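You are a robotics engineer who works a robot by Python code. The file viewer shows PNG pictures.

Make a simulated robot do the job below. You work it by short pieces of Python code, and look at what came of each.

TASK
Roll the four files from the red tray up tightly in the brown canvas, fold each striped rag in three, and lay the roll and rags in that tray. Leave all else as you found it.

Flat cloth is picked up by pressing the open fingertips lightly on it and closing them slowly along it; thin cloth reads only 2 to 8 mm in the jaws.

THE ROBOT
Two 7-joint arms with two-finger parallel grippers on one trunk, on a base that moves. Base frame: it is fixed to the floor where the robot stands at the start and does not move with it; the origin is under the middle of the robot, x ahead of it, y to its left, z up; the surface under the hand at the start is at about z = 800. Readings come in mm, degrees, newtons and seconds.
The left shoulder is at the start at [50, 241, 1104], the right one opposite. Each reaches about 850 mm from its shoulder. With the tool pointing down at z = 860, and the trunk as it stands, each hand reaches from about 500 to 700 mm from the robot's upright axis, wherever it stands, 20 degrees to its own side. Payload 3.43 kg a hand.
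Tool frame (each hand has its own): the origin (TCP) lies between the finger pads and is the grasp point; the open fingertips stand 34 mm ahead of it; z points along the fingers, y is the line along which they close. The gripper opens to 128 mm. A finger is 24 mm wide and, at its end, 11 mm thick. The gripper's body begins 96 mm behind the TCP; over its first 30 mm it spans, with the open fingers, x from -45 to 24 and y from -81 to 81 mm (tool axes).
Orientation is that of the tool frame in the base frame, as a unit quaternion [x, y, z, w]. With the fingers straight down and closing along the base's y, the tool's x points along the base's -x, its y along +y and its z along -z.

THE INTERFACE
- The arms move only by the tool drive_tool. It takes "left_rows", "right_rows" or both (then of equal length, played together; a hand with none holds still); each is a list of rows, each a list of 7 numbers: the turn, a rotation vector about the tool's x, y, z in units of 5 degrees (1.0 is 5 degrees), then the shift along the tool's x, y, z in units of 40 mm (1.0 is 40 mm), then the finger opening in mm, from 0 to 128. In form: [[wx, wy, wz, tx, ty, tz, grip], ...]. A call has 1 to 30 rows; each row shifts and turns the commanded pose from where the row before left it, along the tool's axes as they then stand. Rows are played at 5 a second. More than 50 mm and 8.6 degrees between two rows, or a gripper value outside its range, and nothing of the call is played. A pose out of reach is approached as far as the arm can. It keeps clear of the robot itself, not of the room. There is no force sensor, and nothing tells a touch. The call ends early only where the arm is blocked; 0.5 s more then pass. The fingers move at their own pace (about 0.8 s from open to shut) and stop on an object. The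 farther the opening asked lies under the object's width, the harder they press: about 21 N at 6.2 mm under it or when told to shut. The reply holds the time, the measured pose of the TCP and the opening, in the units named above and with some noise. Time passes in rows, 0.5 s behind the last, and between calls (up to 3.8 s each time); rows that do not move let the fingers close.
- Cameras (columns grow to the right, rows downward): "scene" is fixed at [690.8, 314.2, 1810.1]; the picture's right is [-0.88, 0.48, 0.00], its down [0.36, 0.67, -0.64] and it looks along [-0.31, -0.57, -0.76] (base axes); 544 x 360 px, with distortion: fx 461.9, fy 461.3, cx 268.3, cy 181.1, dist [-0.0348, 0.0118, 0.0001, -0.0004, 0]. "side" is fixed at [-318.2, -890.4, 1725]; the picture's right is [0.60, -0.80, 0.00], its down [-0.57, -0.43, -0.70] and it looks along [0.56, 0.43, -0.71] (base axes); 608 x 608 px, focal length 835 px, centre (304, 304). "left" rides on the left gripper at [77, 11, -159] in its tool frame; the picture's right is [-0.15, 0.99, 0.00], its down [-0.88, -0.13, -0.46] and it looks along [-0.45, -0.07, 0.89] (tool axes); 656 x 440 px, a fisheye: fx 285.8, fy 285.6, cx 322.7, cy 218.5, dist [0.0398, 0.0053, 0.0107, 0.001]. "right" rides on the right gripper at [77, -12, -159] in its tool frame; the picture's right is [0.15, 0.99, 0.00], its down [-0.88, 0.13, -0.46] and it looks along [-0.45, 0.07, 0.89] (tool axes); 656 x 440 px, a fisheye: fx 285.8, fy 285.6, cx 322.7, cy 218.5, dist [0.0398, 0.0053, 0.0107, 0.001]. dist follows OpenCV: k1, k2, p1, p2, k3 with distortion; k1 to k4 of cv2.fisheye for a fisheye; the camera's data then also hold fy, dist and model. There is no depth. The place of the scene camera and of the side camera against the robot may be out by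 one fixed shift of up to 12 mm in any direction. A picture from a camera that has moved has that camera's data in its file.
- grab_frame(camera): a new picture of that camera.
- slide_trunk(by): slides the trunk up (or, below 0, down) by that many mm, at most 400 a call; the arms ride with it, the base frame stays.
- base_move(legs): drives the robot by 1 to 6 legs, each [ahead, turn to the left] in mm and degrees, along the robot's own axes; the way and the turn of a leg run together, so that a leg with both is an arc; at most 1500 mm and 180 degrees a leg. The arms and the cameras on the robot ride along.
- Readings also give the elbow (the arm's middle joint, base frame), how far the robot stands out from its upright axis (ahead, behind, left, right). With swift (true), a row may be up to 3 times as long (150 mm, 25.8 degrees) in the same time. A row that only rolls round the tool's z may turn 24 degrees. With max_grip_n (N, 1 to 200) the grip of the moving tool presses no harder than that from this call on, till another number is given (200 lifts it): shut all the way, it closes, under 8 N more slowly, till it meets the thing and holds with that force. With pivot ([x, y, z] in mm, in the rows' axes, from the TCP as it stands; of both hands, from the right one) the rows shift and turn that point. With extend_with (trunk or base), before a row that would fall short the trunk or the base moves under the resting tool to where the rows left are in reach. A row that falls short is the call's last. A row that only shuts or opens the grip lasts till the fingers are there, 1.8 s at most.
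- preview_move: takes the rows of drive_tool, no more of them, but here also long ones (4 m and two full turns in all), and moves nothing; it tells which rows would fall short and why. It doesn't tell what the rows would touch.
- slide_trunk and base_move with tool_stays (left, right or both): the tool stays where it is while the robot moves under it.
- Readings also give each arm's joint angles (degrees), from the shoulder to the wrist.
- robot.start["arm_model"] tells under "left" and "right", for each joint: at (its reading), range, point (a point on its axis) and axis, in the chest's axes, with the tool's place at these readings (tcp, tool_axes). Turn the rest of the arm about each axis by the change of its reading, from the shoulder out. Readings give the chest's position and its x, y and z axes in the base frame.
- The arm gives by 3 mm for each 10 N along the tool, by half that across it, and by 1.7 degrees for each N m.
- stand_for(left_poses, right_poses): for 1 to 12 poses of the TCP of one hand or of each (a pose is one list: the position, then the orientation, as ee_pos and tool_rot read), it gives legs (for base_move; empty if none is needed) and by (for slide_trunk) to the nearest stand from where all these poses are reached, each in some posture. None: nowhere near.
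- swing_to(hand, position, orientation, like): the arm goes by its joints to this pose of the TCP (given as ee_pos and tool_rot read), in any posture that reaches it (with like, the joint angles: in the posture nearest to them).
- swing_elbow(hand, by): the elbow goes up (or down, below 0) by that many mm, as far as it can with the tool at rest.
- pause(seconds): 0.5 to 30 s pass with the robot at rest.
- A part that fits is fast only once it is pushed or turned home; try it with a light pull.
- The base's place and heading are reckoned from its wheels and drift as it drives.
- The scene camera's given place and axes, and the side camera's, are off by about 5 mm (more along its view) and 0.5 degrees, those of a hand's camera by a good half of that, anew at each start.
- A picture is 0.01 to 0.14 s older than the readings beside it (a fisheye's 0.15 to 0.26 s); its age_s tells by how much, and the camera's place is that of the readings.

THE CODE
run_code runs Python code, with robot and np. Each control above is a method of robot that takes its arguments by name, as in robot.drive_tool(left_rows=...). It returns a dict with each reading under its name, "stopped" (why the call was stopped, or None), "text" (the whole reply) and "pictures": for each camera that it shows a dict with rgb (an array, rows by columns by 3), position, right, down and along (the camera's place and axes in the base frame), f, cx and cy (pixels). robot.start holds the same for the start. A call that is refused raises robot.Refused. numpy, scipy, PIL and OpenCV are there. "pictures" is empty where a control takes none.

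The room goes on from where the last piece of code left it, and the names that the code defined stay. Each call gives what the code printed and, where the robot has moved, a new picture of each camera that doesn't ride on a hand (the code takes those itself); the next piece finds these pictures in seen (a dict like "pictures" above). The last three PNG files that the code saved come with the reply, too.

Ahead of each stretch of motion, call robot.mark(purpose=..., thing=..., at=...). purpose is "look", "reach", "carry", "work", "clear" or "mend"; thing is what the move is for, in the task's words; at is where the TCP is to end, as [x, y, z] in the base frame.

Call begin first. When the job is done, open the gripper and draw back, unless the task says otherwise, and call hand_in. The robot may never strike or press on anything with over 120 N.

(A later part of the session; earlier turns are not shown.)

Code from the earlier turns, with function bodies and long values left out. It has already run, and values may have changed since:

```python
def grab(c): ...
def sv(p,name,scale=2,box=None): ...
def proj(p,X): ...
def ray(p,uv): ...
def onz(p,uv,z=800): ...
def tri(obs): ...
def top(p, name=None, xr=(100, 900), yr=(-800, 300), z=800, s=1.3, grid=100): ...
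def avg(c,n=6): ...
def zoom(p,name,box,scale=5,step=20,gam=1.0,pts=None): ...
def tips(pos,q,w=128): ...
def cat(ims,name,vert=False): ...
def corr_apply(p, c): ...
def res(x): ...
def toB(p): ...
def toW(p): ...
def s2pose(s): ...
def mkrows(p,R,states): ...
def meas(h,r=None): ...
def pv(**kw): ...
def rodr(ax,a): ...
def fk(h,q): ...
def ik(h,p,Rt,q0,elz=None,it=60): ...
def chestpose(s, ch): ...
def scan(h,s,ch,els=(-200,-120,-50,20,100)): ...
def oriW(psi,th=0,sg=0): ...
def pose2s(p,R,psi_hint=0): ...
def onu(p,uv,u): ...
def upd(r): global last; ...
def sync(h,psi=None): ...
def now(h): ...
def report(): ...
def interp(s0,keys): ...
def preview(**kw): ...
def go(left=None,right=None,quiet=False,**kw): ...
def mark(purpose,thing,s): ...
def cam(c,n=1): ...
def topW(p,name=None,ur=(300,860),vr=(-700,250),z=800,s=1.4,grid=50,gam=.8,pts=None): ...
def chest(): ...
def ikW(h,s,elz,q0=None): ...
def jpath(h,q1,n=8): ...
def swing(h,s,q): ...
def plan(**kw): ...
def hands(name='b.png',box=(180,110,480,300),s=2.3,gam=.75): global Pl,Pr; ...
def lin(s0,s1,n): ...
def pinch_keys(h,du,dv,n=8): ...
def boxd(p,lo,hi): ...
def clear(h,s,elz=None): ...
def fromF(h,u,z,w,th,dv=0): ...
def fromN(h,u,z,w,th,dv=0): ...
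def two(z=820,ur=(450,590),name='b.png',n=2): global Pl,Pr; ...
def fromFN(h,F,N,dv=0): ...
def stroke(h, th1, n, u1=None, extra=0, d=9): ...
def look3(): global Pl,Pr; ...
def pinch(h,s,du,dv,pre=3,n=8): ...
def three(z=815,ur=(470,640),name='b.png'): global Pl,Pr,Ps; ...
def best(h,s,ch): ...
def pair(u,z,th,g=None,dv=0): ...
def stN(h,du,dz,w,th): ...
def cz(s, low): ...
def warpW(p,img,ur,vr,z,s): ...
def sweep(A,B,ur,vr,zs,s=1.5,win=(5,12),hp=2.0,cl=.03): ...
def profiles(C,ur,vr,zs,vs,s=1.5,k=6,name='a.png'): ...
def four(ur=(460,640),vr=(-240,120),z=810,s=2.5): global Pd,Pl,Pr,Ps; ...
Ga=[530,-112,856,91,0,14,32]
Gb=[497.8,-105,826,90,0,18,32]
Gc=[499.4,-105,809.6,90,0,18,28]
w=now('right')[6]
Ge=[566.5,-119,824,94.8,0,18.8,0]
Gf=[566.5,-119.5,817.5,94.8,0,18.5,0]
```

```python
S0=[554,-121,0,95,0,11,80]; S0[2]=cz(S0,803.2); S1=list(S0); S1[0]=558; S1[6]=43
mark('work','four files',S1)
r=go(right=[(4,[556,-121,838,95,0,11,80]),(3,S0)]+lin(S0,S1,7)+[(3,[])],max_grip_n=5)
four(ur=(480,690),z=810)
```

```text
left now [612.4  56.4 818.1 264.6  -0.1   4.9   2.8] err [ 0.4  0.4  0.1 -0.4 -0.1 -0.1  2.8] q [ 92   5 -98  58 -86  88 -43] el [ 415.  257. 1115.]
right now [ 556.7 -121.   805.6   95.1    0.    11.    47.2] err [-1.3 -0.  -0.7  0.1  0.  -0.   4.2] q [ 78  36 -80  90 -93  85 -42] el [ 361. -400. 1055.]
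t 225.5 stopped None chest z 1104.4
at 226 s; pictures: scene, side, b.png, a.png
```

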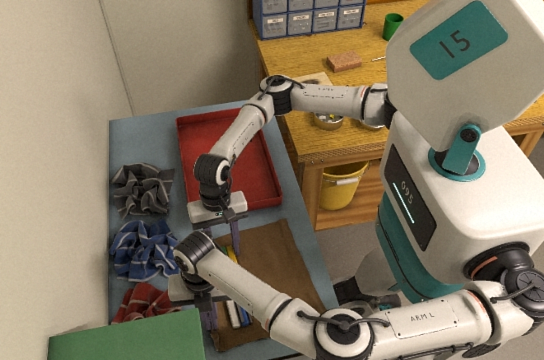

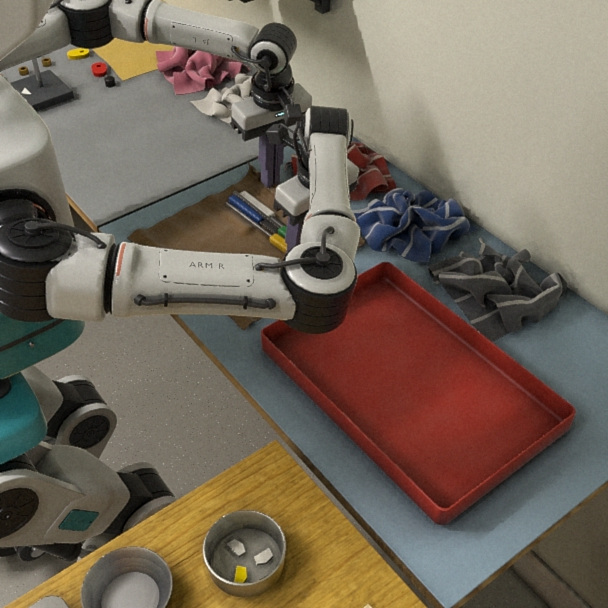

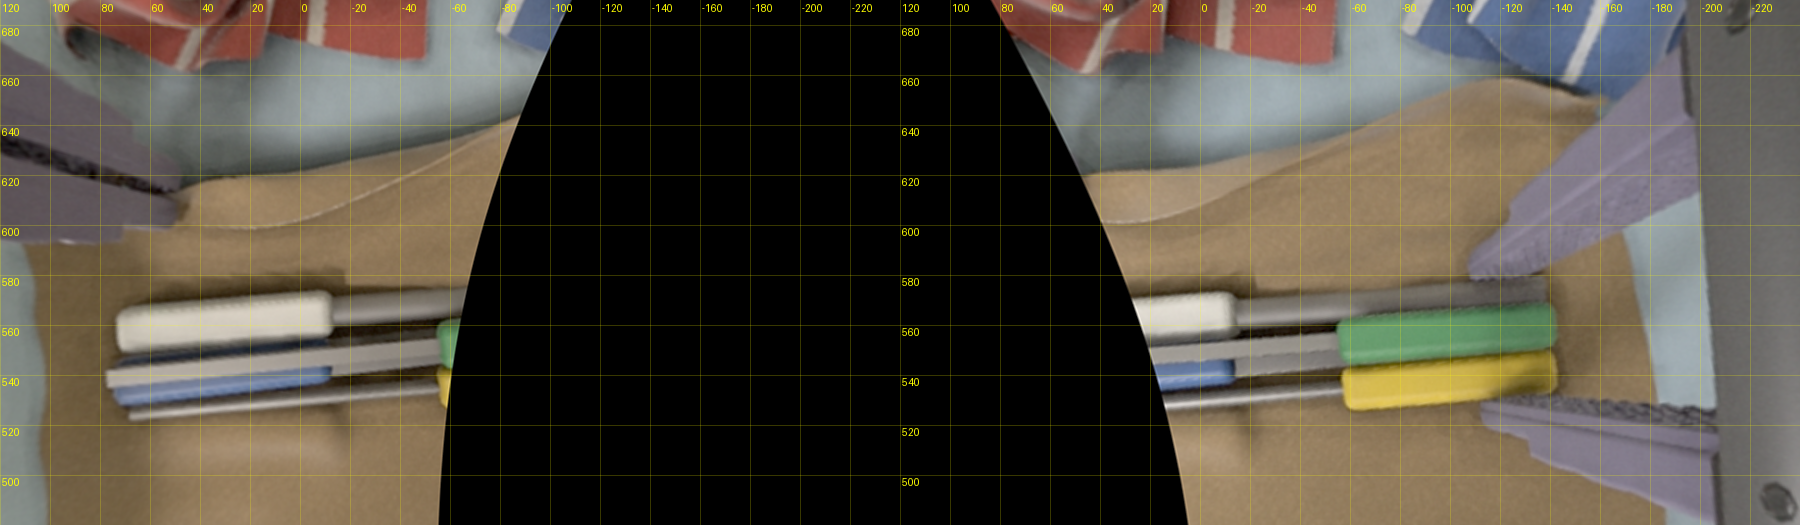

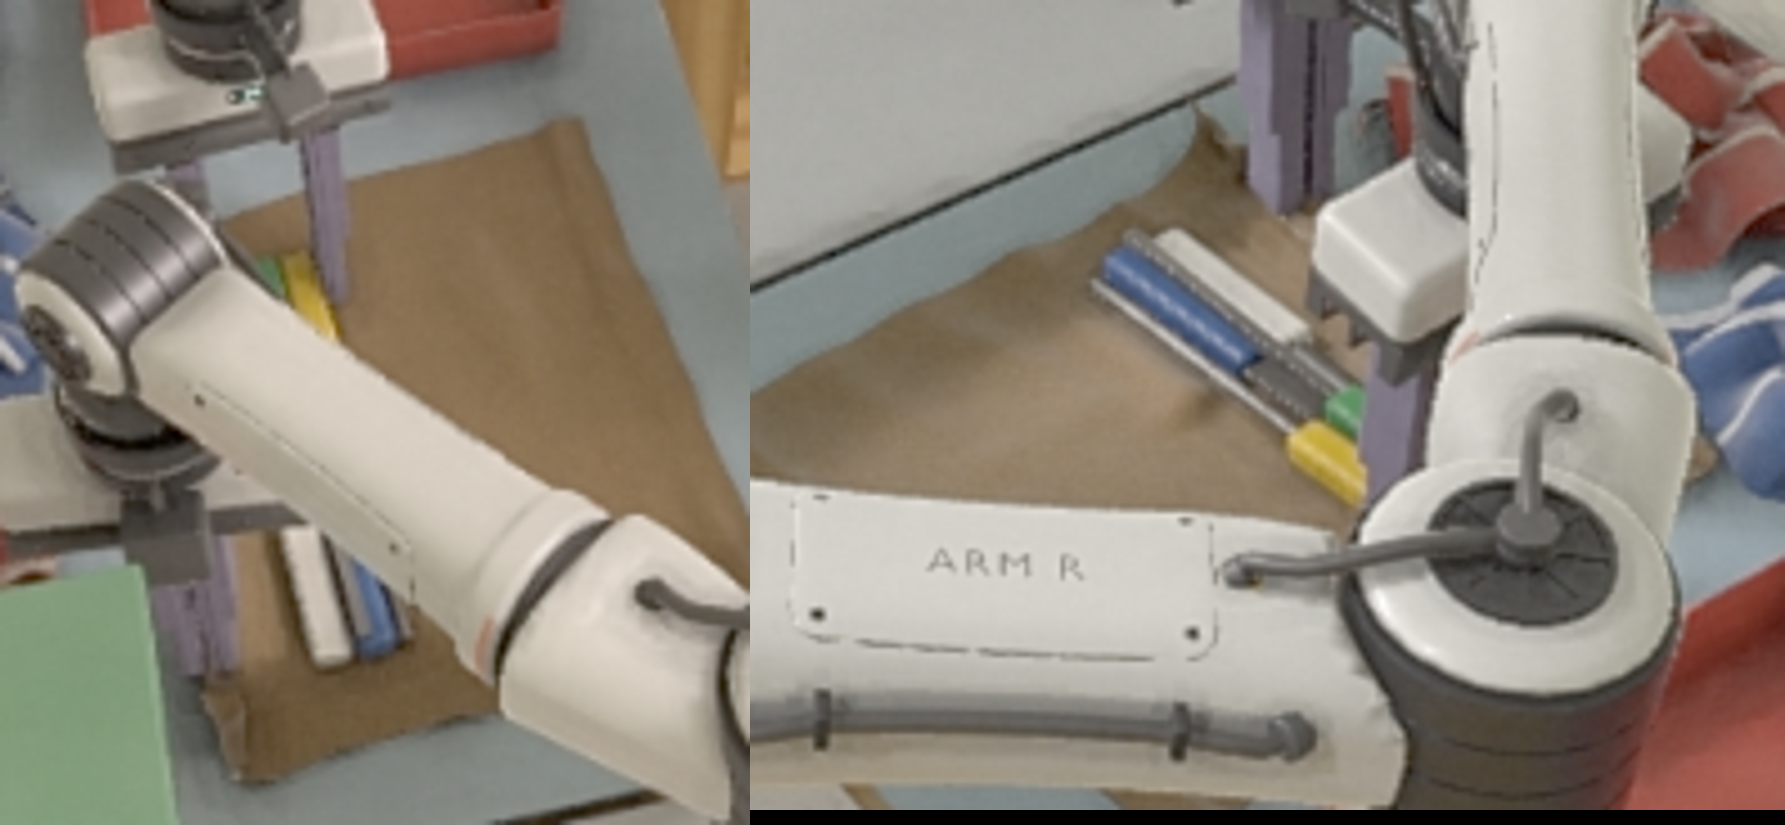

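```python
Rp=[648.5,-112,809.5,97,0,11,24]
mark('reach','inner flap of the canvas',Rp)
r=go(right=[(2,[558,-121,806.5,95,0,11,54]),(3,[562,-121,845,95,0,11,54]),(5,[646,-112,845,97,0,11,26]),(3,Rp),(4,Rp[:6]+[0]),(2,[])],max_grip_n=200)
if 0.8<now('right')[6]<6:
    mark('work','brown canvas',[530,-124,826,95,20,11])
    kl=[(3,[599,55,840,268,3,3,0]),(3,[572,54,850,271,8,2,0]),(3,[551,53,841,274,14,1,0]),(3,[539,52,829,274,18,0,0]),(2,[])]
    kr=[(3,[630,-115,845,96,3,11,0]),(3,[592,-119,868,95,8,11,0]),(3,[553,-122,856,95,14,11,0]),(3,[530,-124,828,95,20,11,0]),(2,[])]
    r=go(left=kl,right=kr)
four(ur=(480,640),z=815)
```

```text
left now [612.4  56.4 818.1 264.6  -0.1   4.9   2.8] err [ 0.4  0.4  0.1 -0.4 -0.1 -0.1  2.8] q [ 92   5 -98  58 -86  88 -43] el [ 415.  257. 1115.]
right now [ 647.7 -112.3  809.2   96.8   -0.1   10.8    1.8] err [-0.8 -0.3 -0.3 -0.2 -0.1 -0.2  1.8] q [ 82  21 -79  59 -92  86 -60] el [ 397. -328. 1064.]
t 230.7 stopped None chest z 1104.4
left now [539.3  52.6 828.6 274.1  17.9   0.1   2.8] err [ 0.3  0.6 -0.4  0.1 -0.1  0.1  2.8] q [  98   21 -103  105 -103   77    1] el [ 398.  342. 1142.]
right now [ 528.6 -123.3  827.    95.    19.9   11.     1.8] err [-1.4  0.7 -1.  -0.  -0.1 -0.   1.8] q [  77   48  -80  120 -112   77  -25] el [ 321. -451. 1057.]
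t 233.6 stopped None chest z 1103.6
at 234 s; pictures: scene, side, b.png, a.png
```

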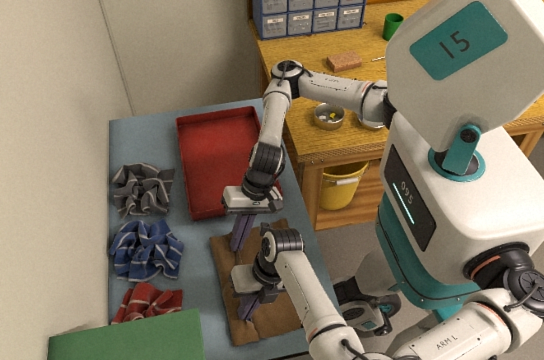

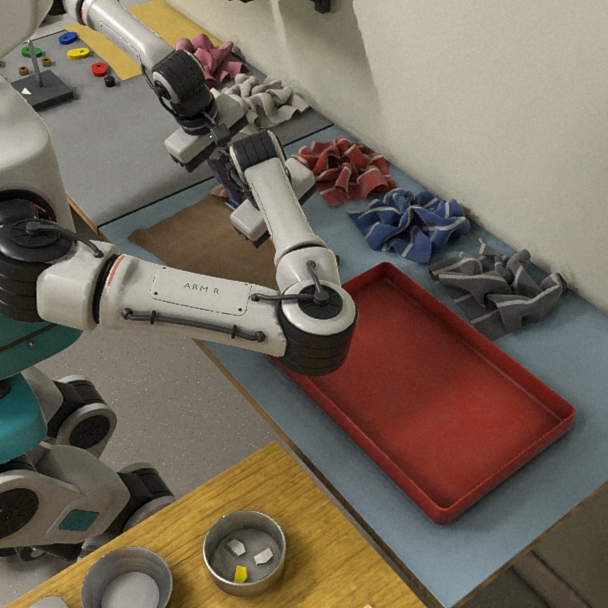

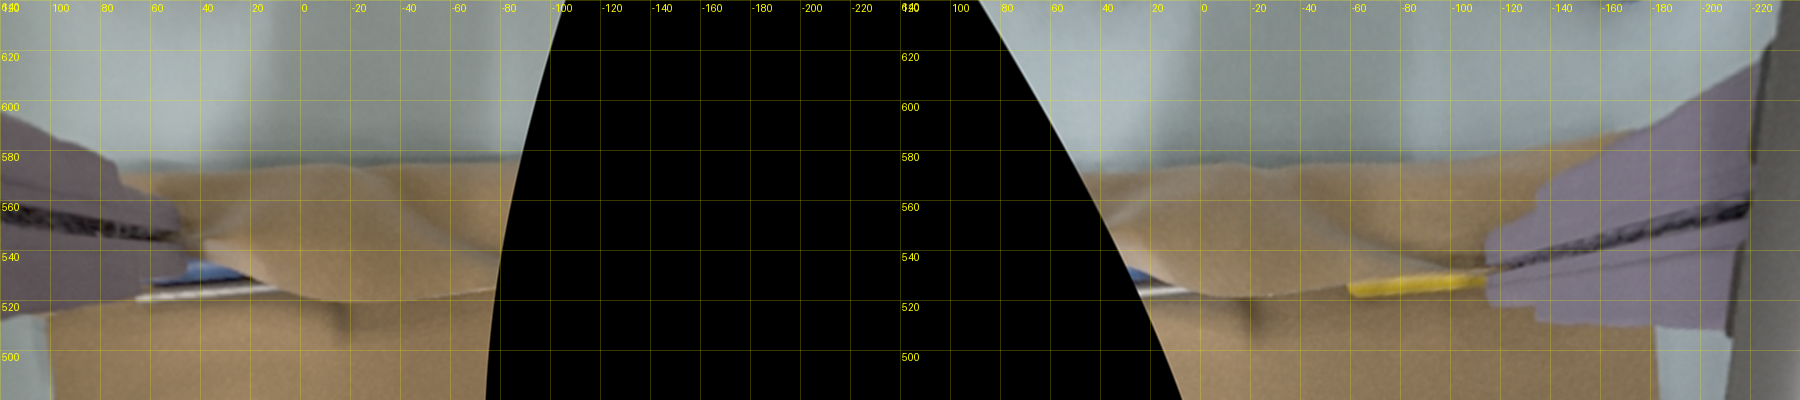

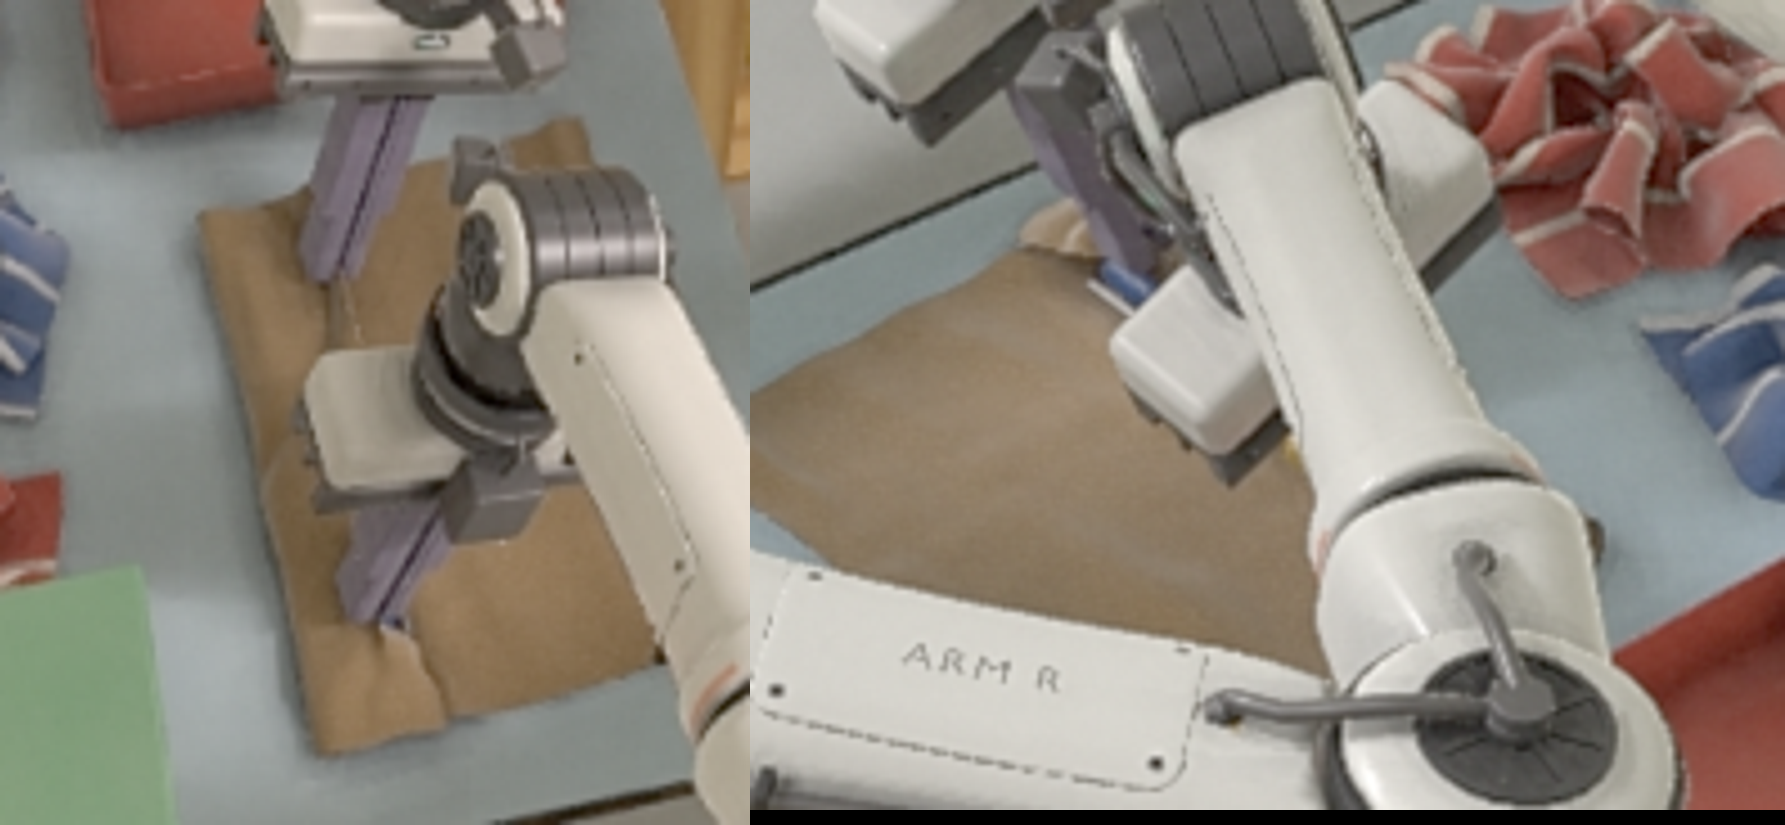

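```python
def Fst(u,v,z,psi,th,sg,w):
    t=np.radians(th); return [u-w/2*np.cos(t),v,z-w/2*np.sin(t),psi,th,sg,w]
mark('work','brown canvas',[495,52,818,274,14,0])
kl=[(2,[538,54,828.5,274,18,0,0]),(3,Fst(540,54,828,274,16,0,26)),(3,Fst(521,53,826,274,14,0,28)),(2,Fst(504,52,821,274,12,0,28))]
kr=[(2,[528,-131,827,95,20,10,0]),(3,Fst(531,-131,827,95,16,10,18)),(3,Fst(517,-132,822,95,14,10,22)),(2,Fst(503,-133,818,95,12,10,24))]
r=go(left=kl,right=kr,quiet=True)
mark('reach','near hem of the canvas',[376,55,802,276,0,0])
r=go(left=[(2,[470,52,845,274,8,0,32]),(5,[378,55,845,276,0,0,36]),(2,[])],right=[(2,[470,-137,845,95,8,9,30]),(5,[398,-150,845,96,0,6,36]),(2,[])])
four(ur=(320,620),vr=(-230,130),z=803)
zs=np.arange(794,840,1.0);ur=(480,610);vr=(-140,80)
C=sweep(cam('left',10),cam('right',10),ur,vr,zs,win=(3,8))
profiles(C,ur,vr,zs,(45,0,-50,-100),k=5,name='c.png')
```

```text
left now [378.6  55.5 844.9 275.9   0.2  -0.1  35.8] err [ 0.6  0.5 -0.1 -0.1  0.2 -0.1 -0.2] q [100  24 -97 121 -84  83  13] el [ 394.  354. 1150.]
right now [ 396.7 -149.9  844.8   96.    -0.1    6.    35.8] err [-1.3  0.1 -0.2  0.  -0.1  0.  -0.2] q [ 81  52 -78 129 -90  91 -19] el [ 310. -464. 1077.]
t 238.1 stopped None chest z 1104.2
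at 238 s; pictures: scene, side, b.png, a.png, c.png
```

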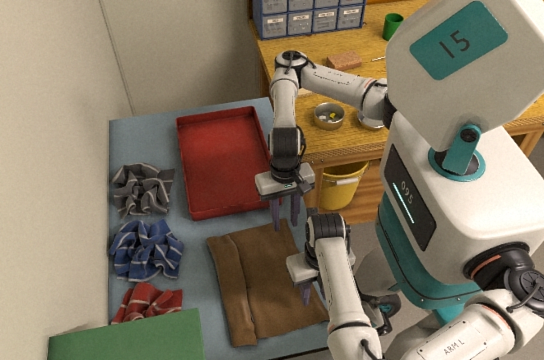

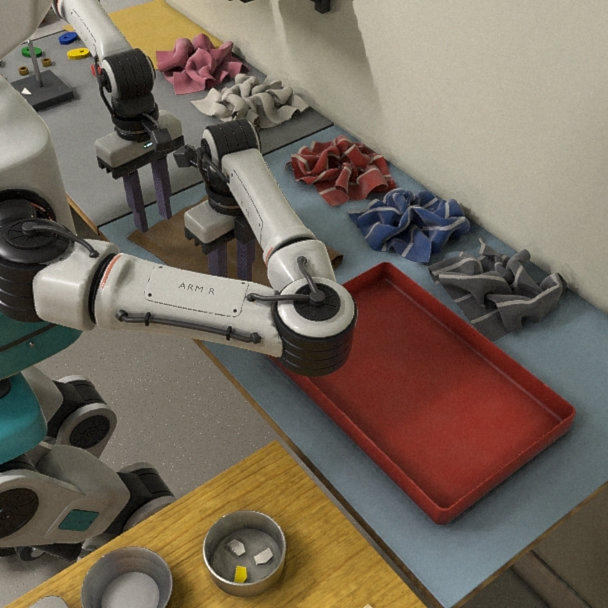

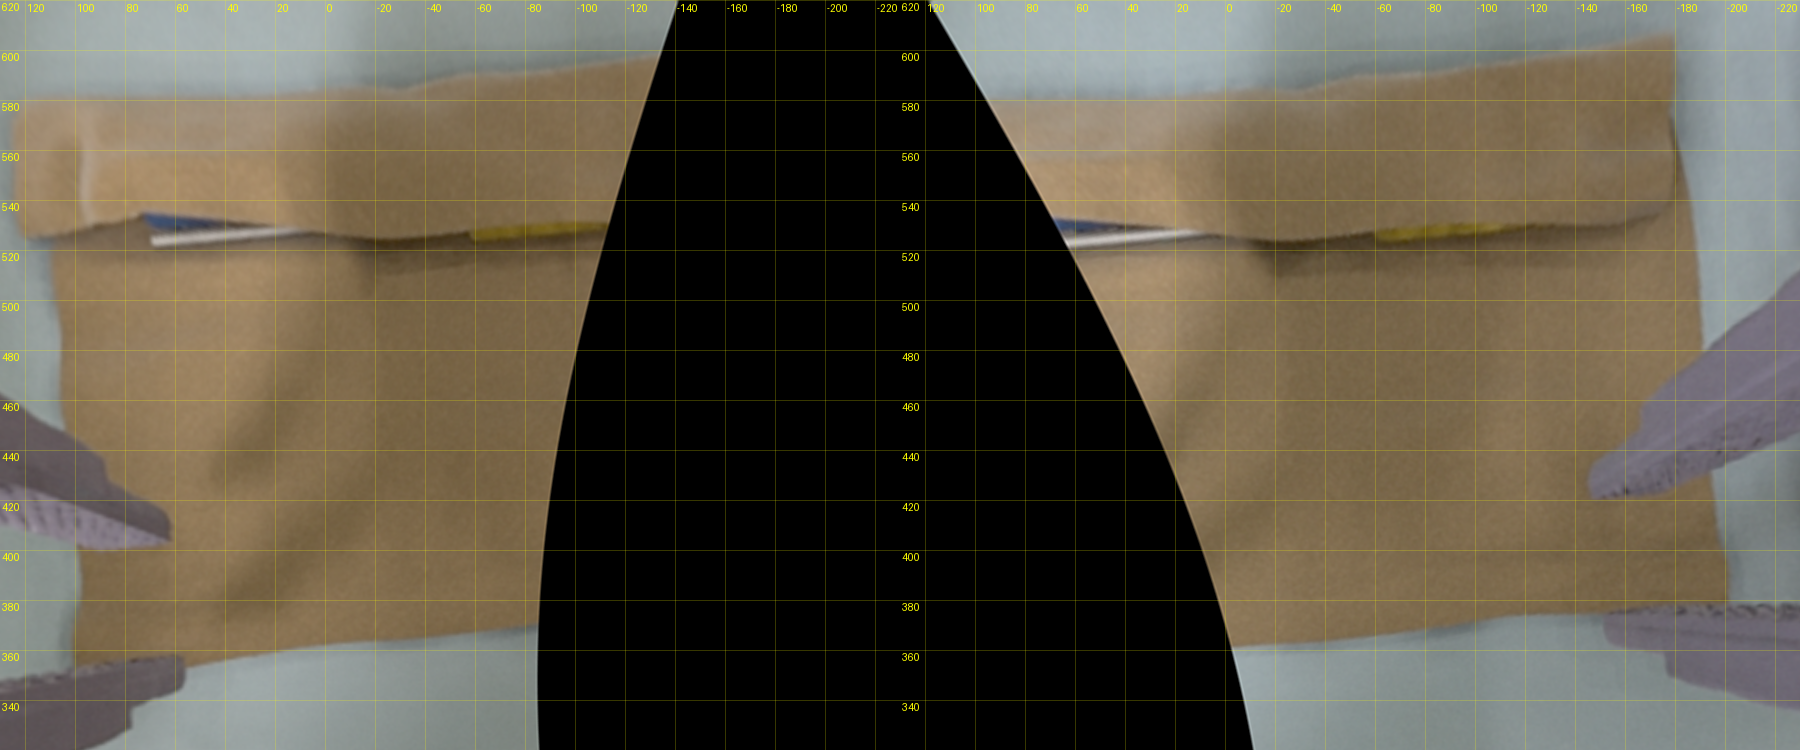

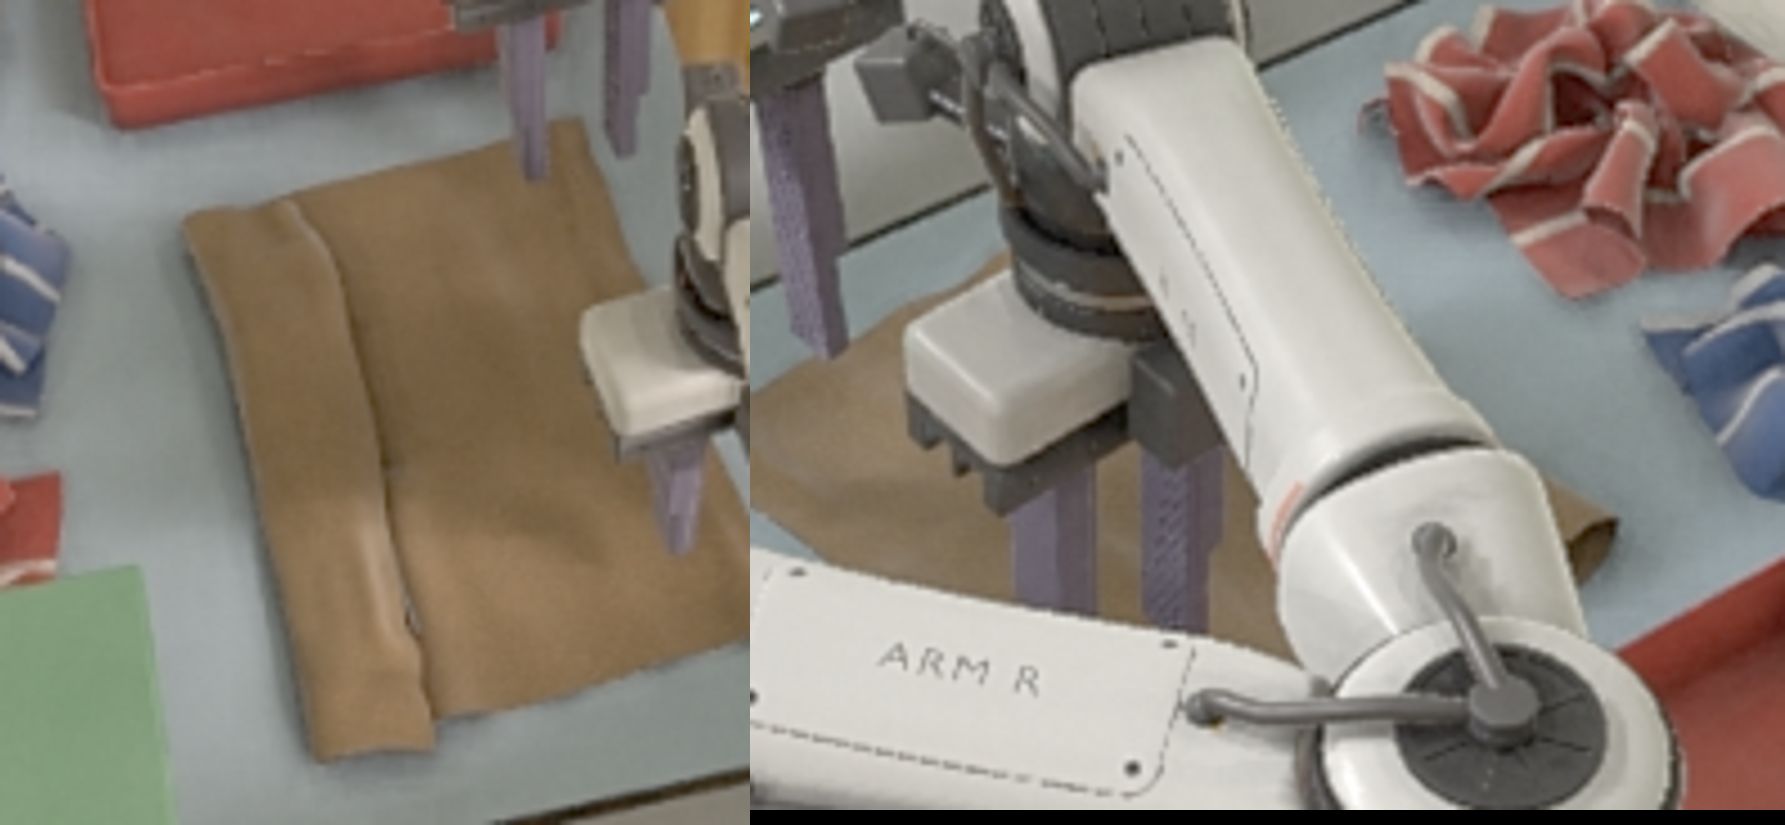

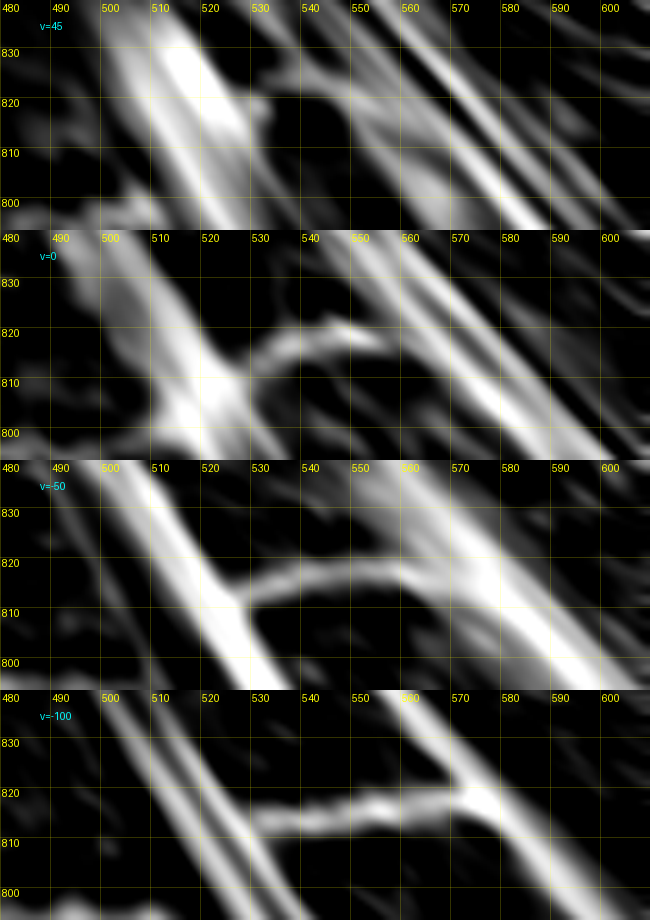

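```python
Lp=[376,55,0,276,0,0,36]; Lp[2]=cz(Lp,799.5); Rp=[401,-150,0,96,0,6,36]; Rp[2]=cz(Rp,799.8)
mark('reach','near hem of the canvas',Lp)
r=go(left=pinch('left',Lp,16,1.5),right=pinch('right',Rp,16,1.5),max_grip_n=200)
print(clear('left',[622,78,812,275,12,3,0]),clear('left',[640,80,830,275,14,4,30]))
if min(now('left')[6],now('right')[6])>.8:
    def arc(h,ang,R,c,v0,u0,psi,th,sg):
        u=c[0]-R*np.cos(np.radians(ang)); z=c[1]+R*np.sin(np.radians(ang))
        return [u,v0+.095*(u-u0),z,psi,th,sg,0]
    mark('work','brown canvas',[545,70,922,275,0,0])
    kl=[(3,arc('left',a,R,(519,802),56.5,392,275.5,0,0)) for a,R in((20,122),(48,119),(76,120),(102,122))]+[(2,[])]
    kr=[(3,arc('right',a,R,(527,802),-148.5,417,95.5,0,6)) for a,R in((20,106),(48,103),(76,104),(102,106))]+[(2,[])]
    r=go(left=kl,right=kr)
four(ur=(480,640),vr=(-230,150),z=812)
```

```text
left now [390.8  57.  801.4 275.9   0.   -0.2   8.8] err [-1.2  0.5  1.9 -0.1  0.  -0.2  8.8] q [  95   23 -101  118  -91   80   11] el [ 397.  354. 1124.]
right now [ 415.4 -148.1  802.7   95.9   -0.2    5.9    3.2] err [-1.6  0.4  1.3 -0.1 -0.2 -0.1  3.2] q [ 76  50 -82 124 -96  88 -22] el [ 313. -459. 1057.]
t 241.4 stopped None chest z 1104.2
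{'shelf': 49, 'wall': 166, 'lowz': 921, 'err': 0.0, 'margin': (37, 6), 'q': [95, 16, -102, 78, -96, 77, -21]} {'shelf': 43, 'wall': 153, 'lowz': 935, 'err': 0.0, 'margin': (34, 6), 'q': [94, 15, -99, 75, -98, 80, -23]}
left now [544.2  72.4 920.5 275.4  -0.2  -0.    8.8] err [-0.1  1.4 -0.8 -0.1 -0.2 -0.   8.8] q [103  20 -93  83 -78  93 -20] el [ 397.  333. 1171.]
right now [ 547.7 -135.5  905.4   95.4    0.1    5.9    2.8] err [-1.4  0.5 -0.3 -0.1  0.1 -0.1  2.8] q [ 89  35 -76  92 -87  98 -38] el [ 369. -396. 1106.]
t 244.3 stopped None chest z 1104.6
at 244 s; pictures: scene, side, b.png, a.png
```

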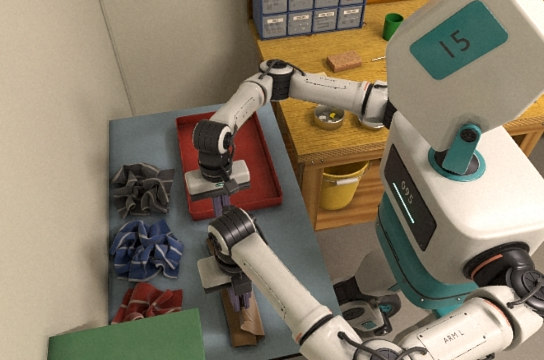

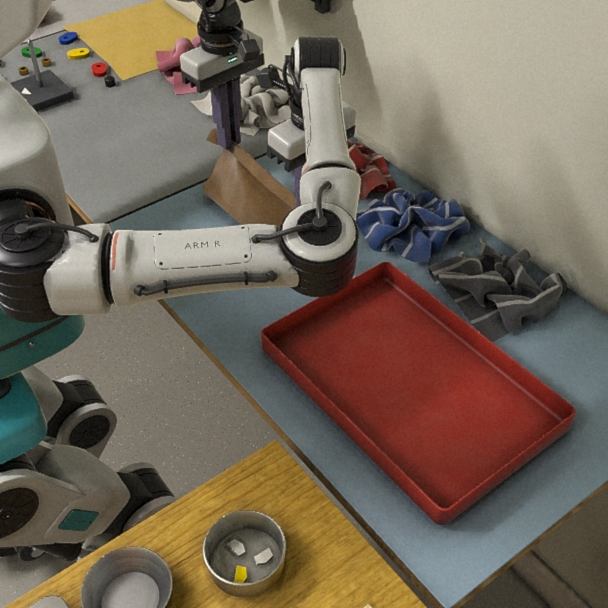

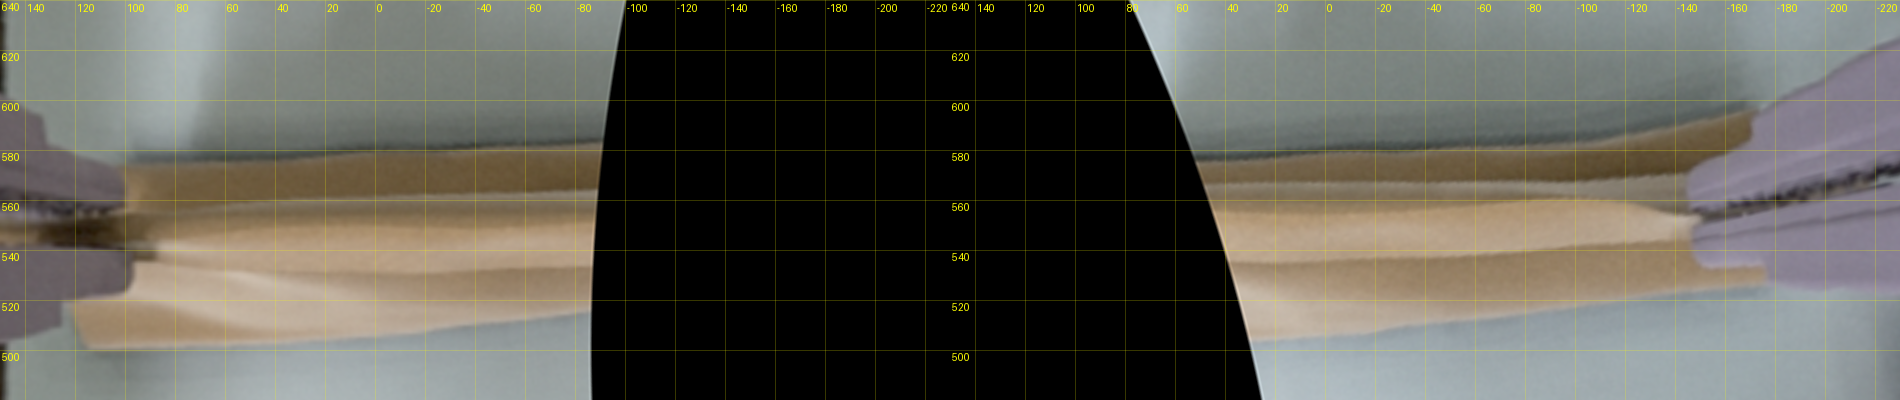

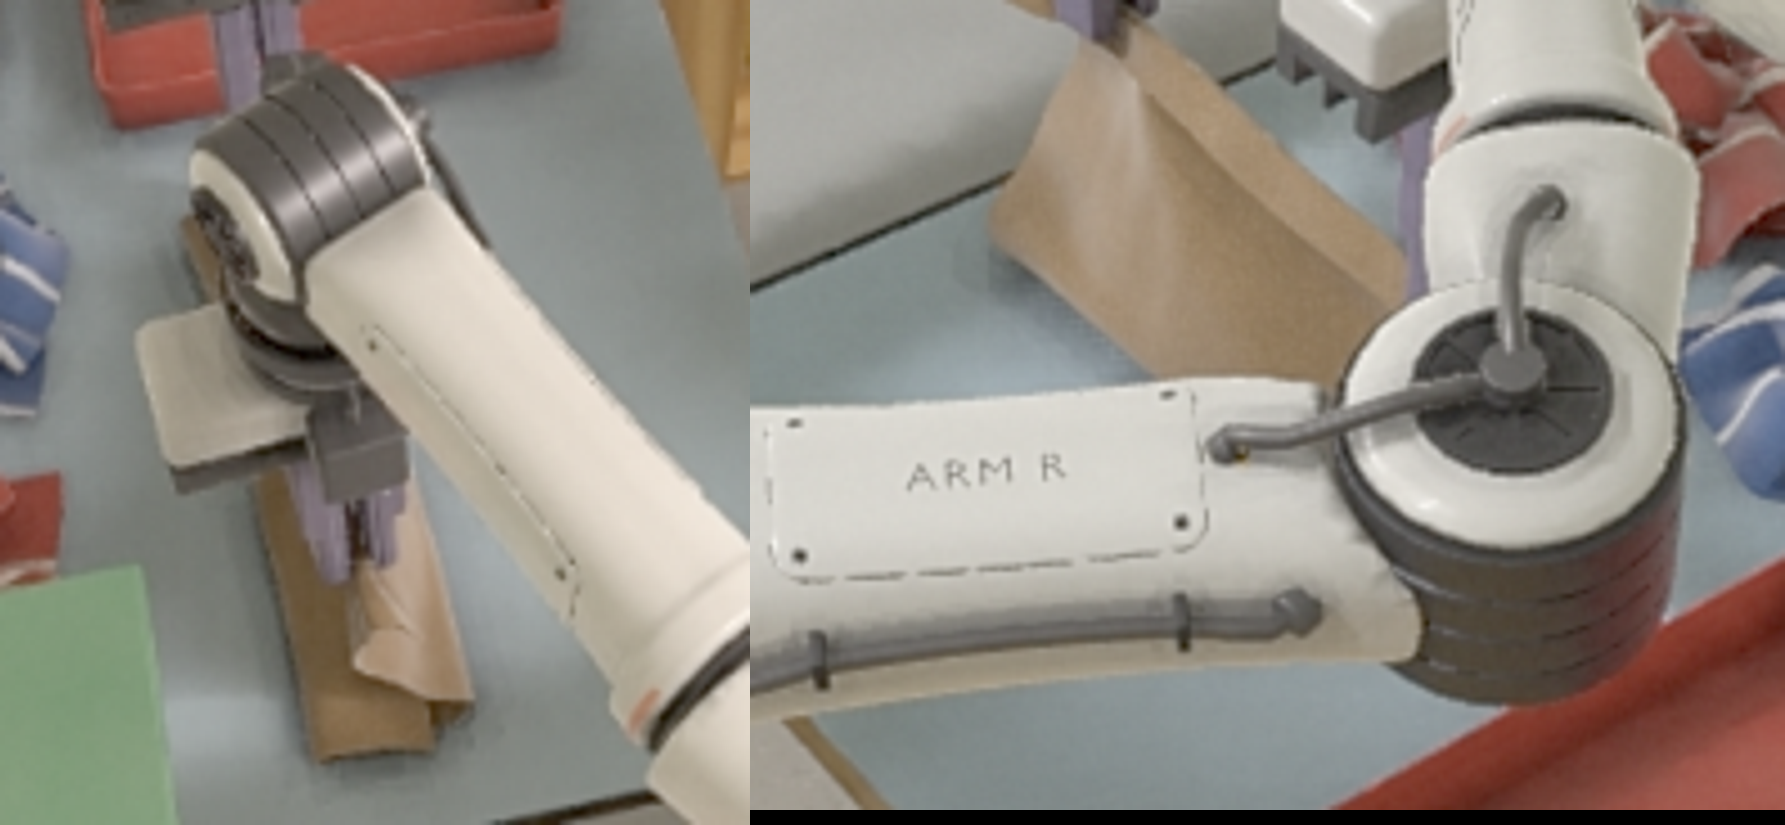

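```python
kl=[(3,arc('left',112,136,(519,802),56.5,392,275.5,3,0)),(4,arc('left',135,136,(519,802),56.5,392,275.5,9,2)),(2,[])]
kr=[(3,arc('right',112,111,(527,802),-148.5,417,95.5,3,6)),(4,arc('right',135,110,(527,802),-148.5,417,95.5,9,7)),(2,[])]
print(kl[1],kr[1],clear('left',kl[1][1]))
mark('work','brown canvas',kl[1][1])
r=go(left=kl,right=kr)
four(ur=(480,660),vr=(-230,150),z=810)
```

```text
(4, [np.float64(615.1665222413704), np.float64(77.70081961293019), np.float64(898.1665222413704), 275.5, 9, 2, 0]) (4, [np.float64(604.7817459305202), np.float64(-130.66073413660058), np.float64(879.7817459305202), 95.5, 9, 7, 0]) {'shelf': 41, 'wall': 165, 'lowz': 1013, 'err': 0.0, 'margin': (30, 6), 'q': [103, 16, -99, 76, -85, 85, -25]}
left now [615.6  78.4 897.6 275.4   9.2   1.9   8.6] err [ 0.4  0.7 -0.6 -0.1  0.2 -0.1  8.6] q [101  16 -96  76 -88  87 -25] el [ 402.  317. 1161.]
right now [ 603.9 -130.4  880.5   95.3    9.3    7.     2.8] err [-0.9  0.3  0.7 -0.2  0.3  0.   2.8] q [ 87  34 -78  89 -96  89 -42] el [ 371. -391. 1093.]
t 246.3 stopped None chest z 1104.6
at 246 s; pictures: scene, side, b.png, a.png
```

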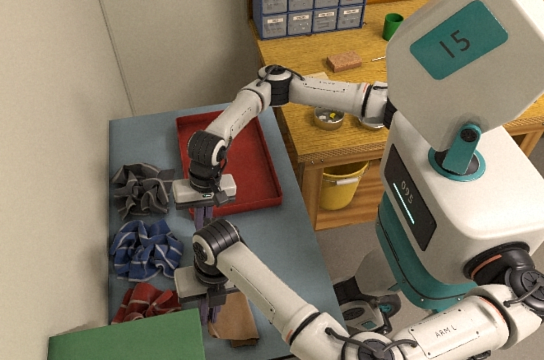

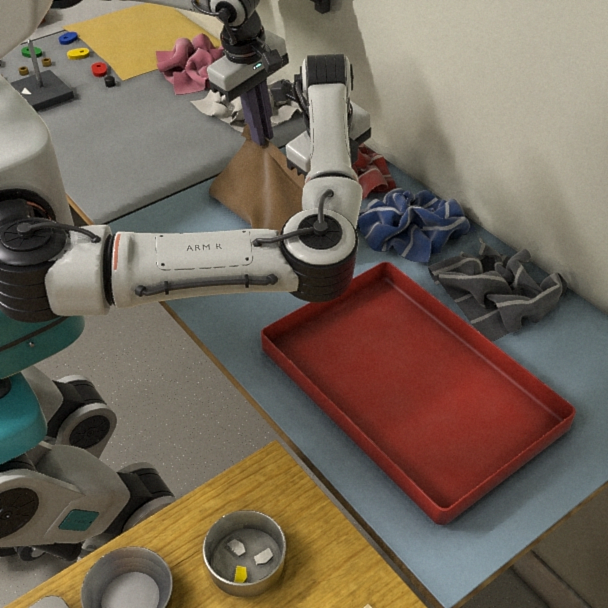

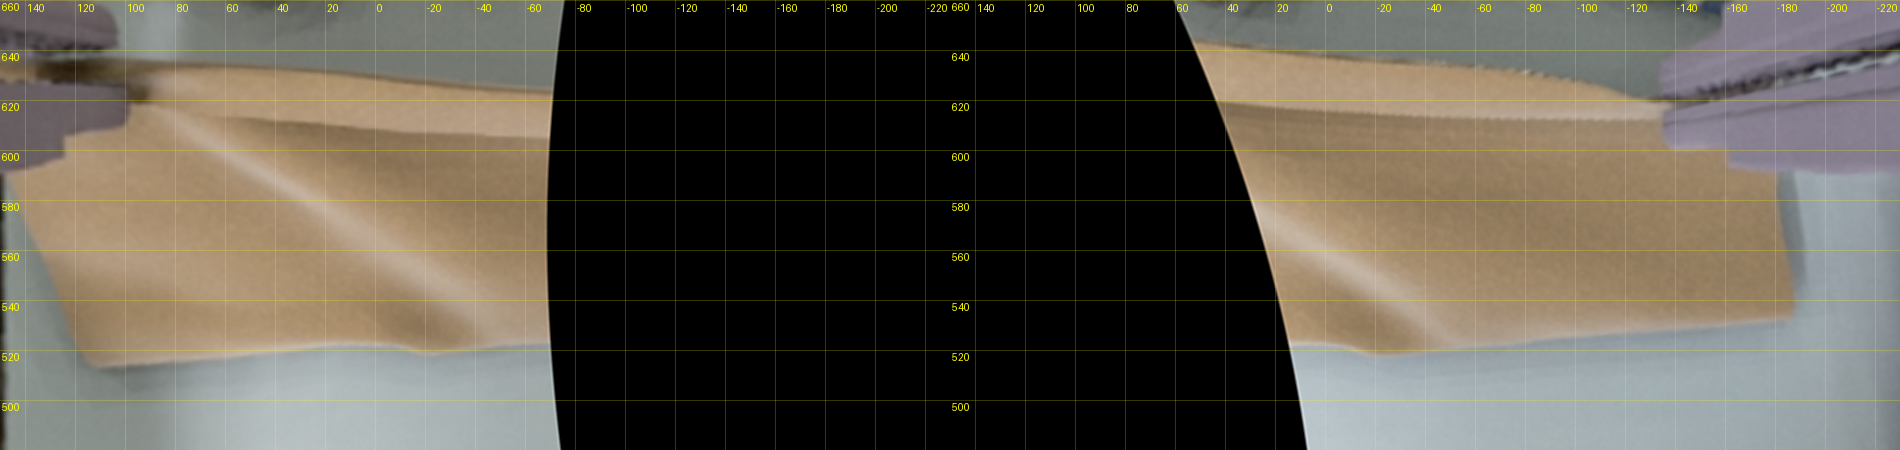

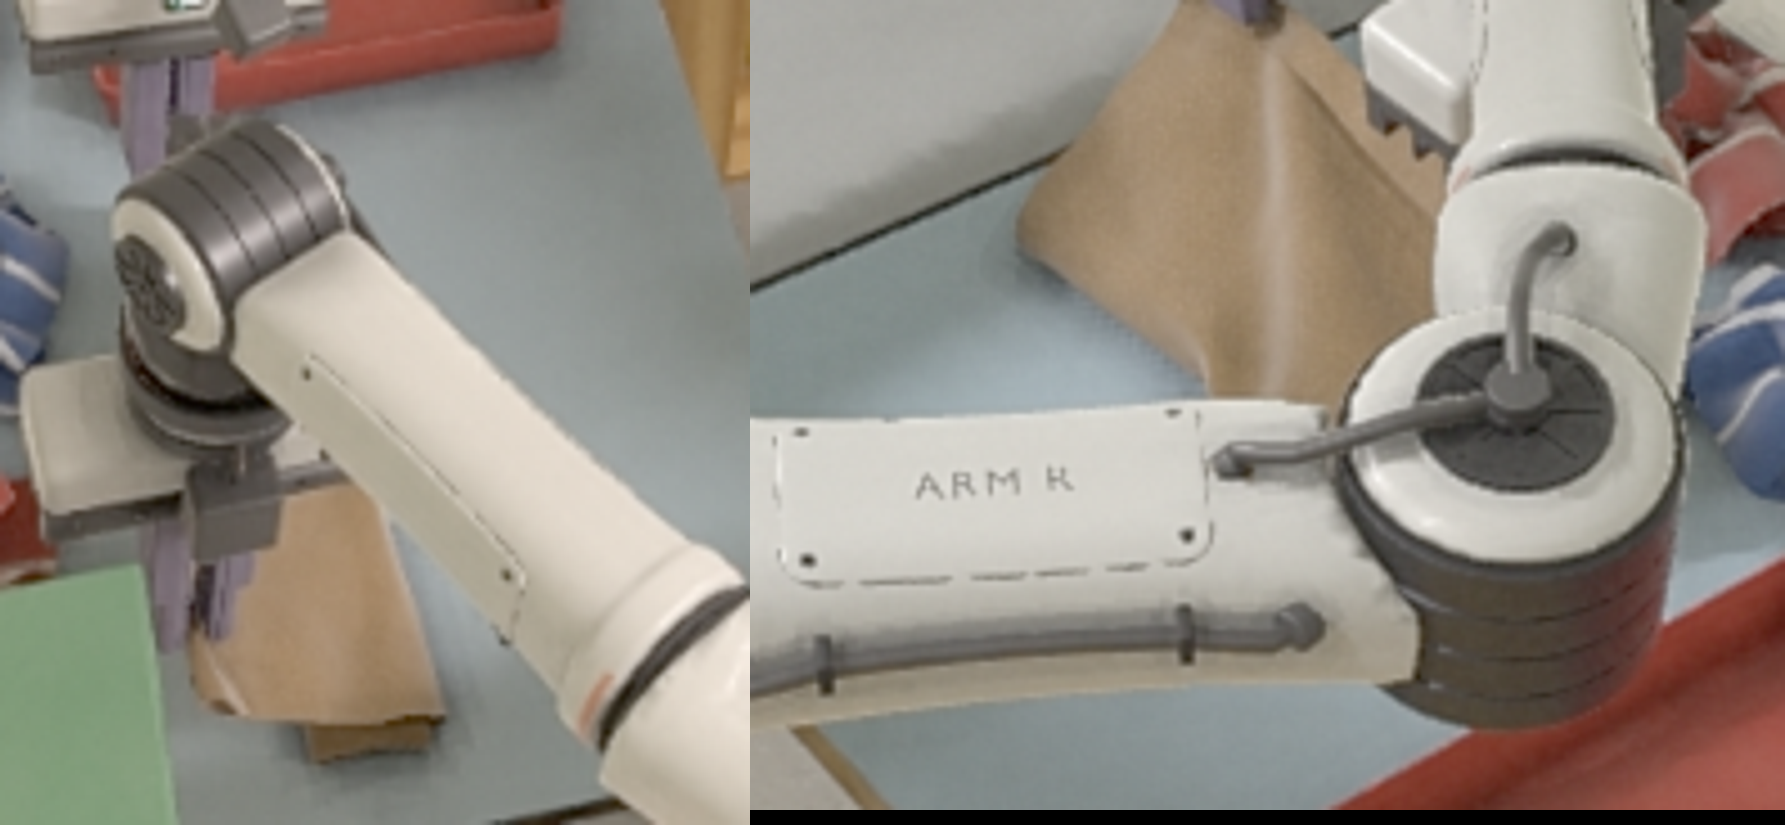

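```python
L=[[634,76,862,275.5,12,3,0],[640,75,828,275.5,13,4,0],[634,74,813,275.5,12,4,0],[624,73,810,275.5,11,4,0]]
R=[[619,-131,852,95.5,10,7,0],[625,-131,824,95.5,10,7,0],[622,-131,812,95.5,10,7,0],[617,-131.5,810,95.5,10,7,0]]
print([clear('left',s) for s in L[:2]])
mark('work','brown canvas',L[-1])
r=go(left=[(3,L[0]),(3,L[1]),(2,L[2]),(2,L[3]),(2,[])],right=[(3,R[0]),(3,R[1]),(2,R[2]),(2,R[3]),(2,[])])
four(ur=(490,680),vr=(-230,150),z=810)
```

```text
[{'shelf': 41, 'wall': 154, 'lowz': 971, 'err': 0.0, 'margin': (36, 6), 'q': [102, 14, -104, 75, -88, 79, -24]}, {'shelf': 44, 'wall': 150, 'lowz': 935, 'err': 0.0, 'margin': (34, 2), 'q': [102, 11, -112, 73, -87, 72, -23]}]
left now [624.2  74.1 809.9 275.2  11.3   4.1   8.4] err [ 0.2  1.1 -0.1 -0.3  0.3  0.1  8.4] q [  94   14 -102   76  -96   79  -21] el [ 410.  304. 1120.]
right now [ 615.9 -131.4  809.8   95.4    9.9    7.     2.8] err [-1.1  0.1 -0.2 -0.1 -0.1  0.   2.8] q [  80   34  -81   86 -102   81  -44] el [ 369. -388. 1062.]
t 248.7 stopped None chest z 1104.6
at 249 s; pictures: scene, side, b.png, a.png
```

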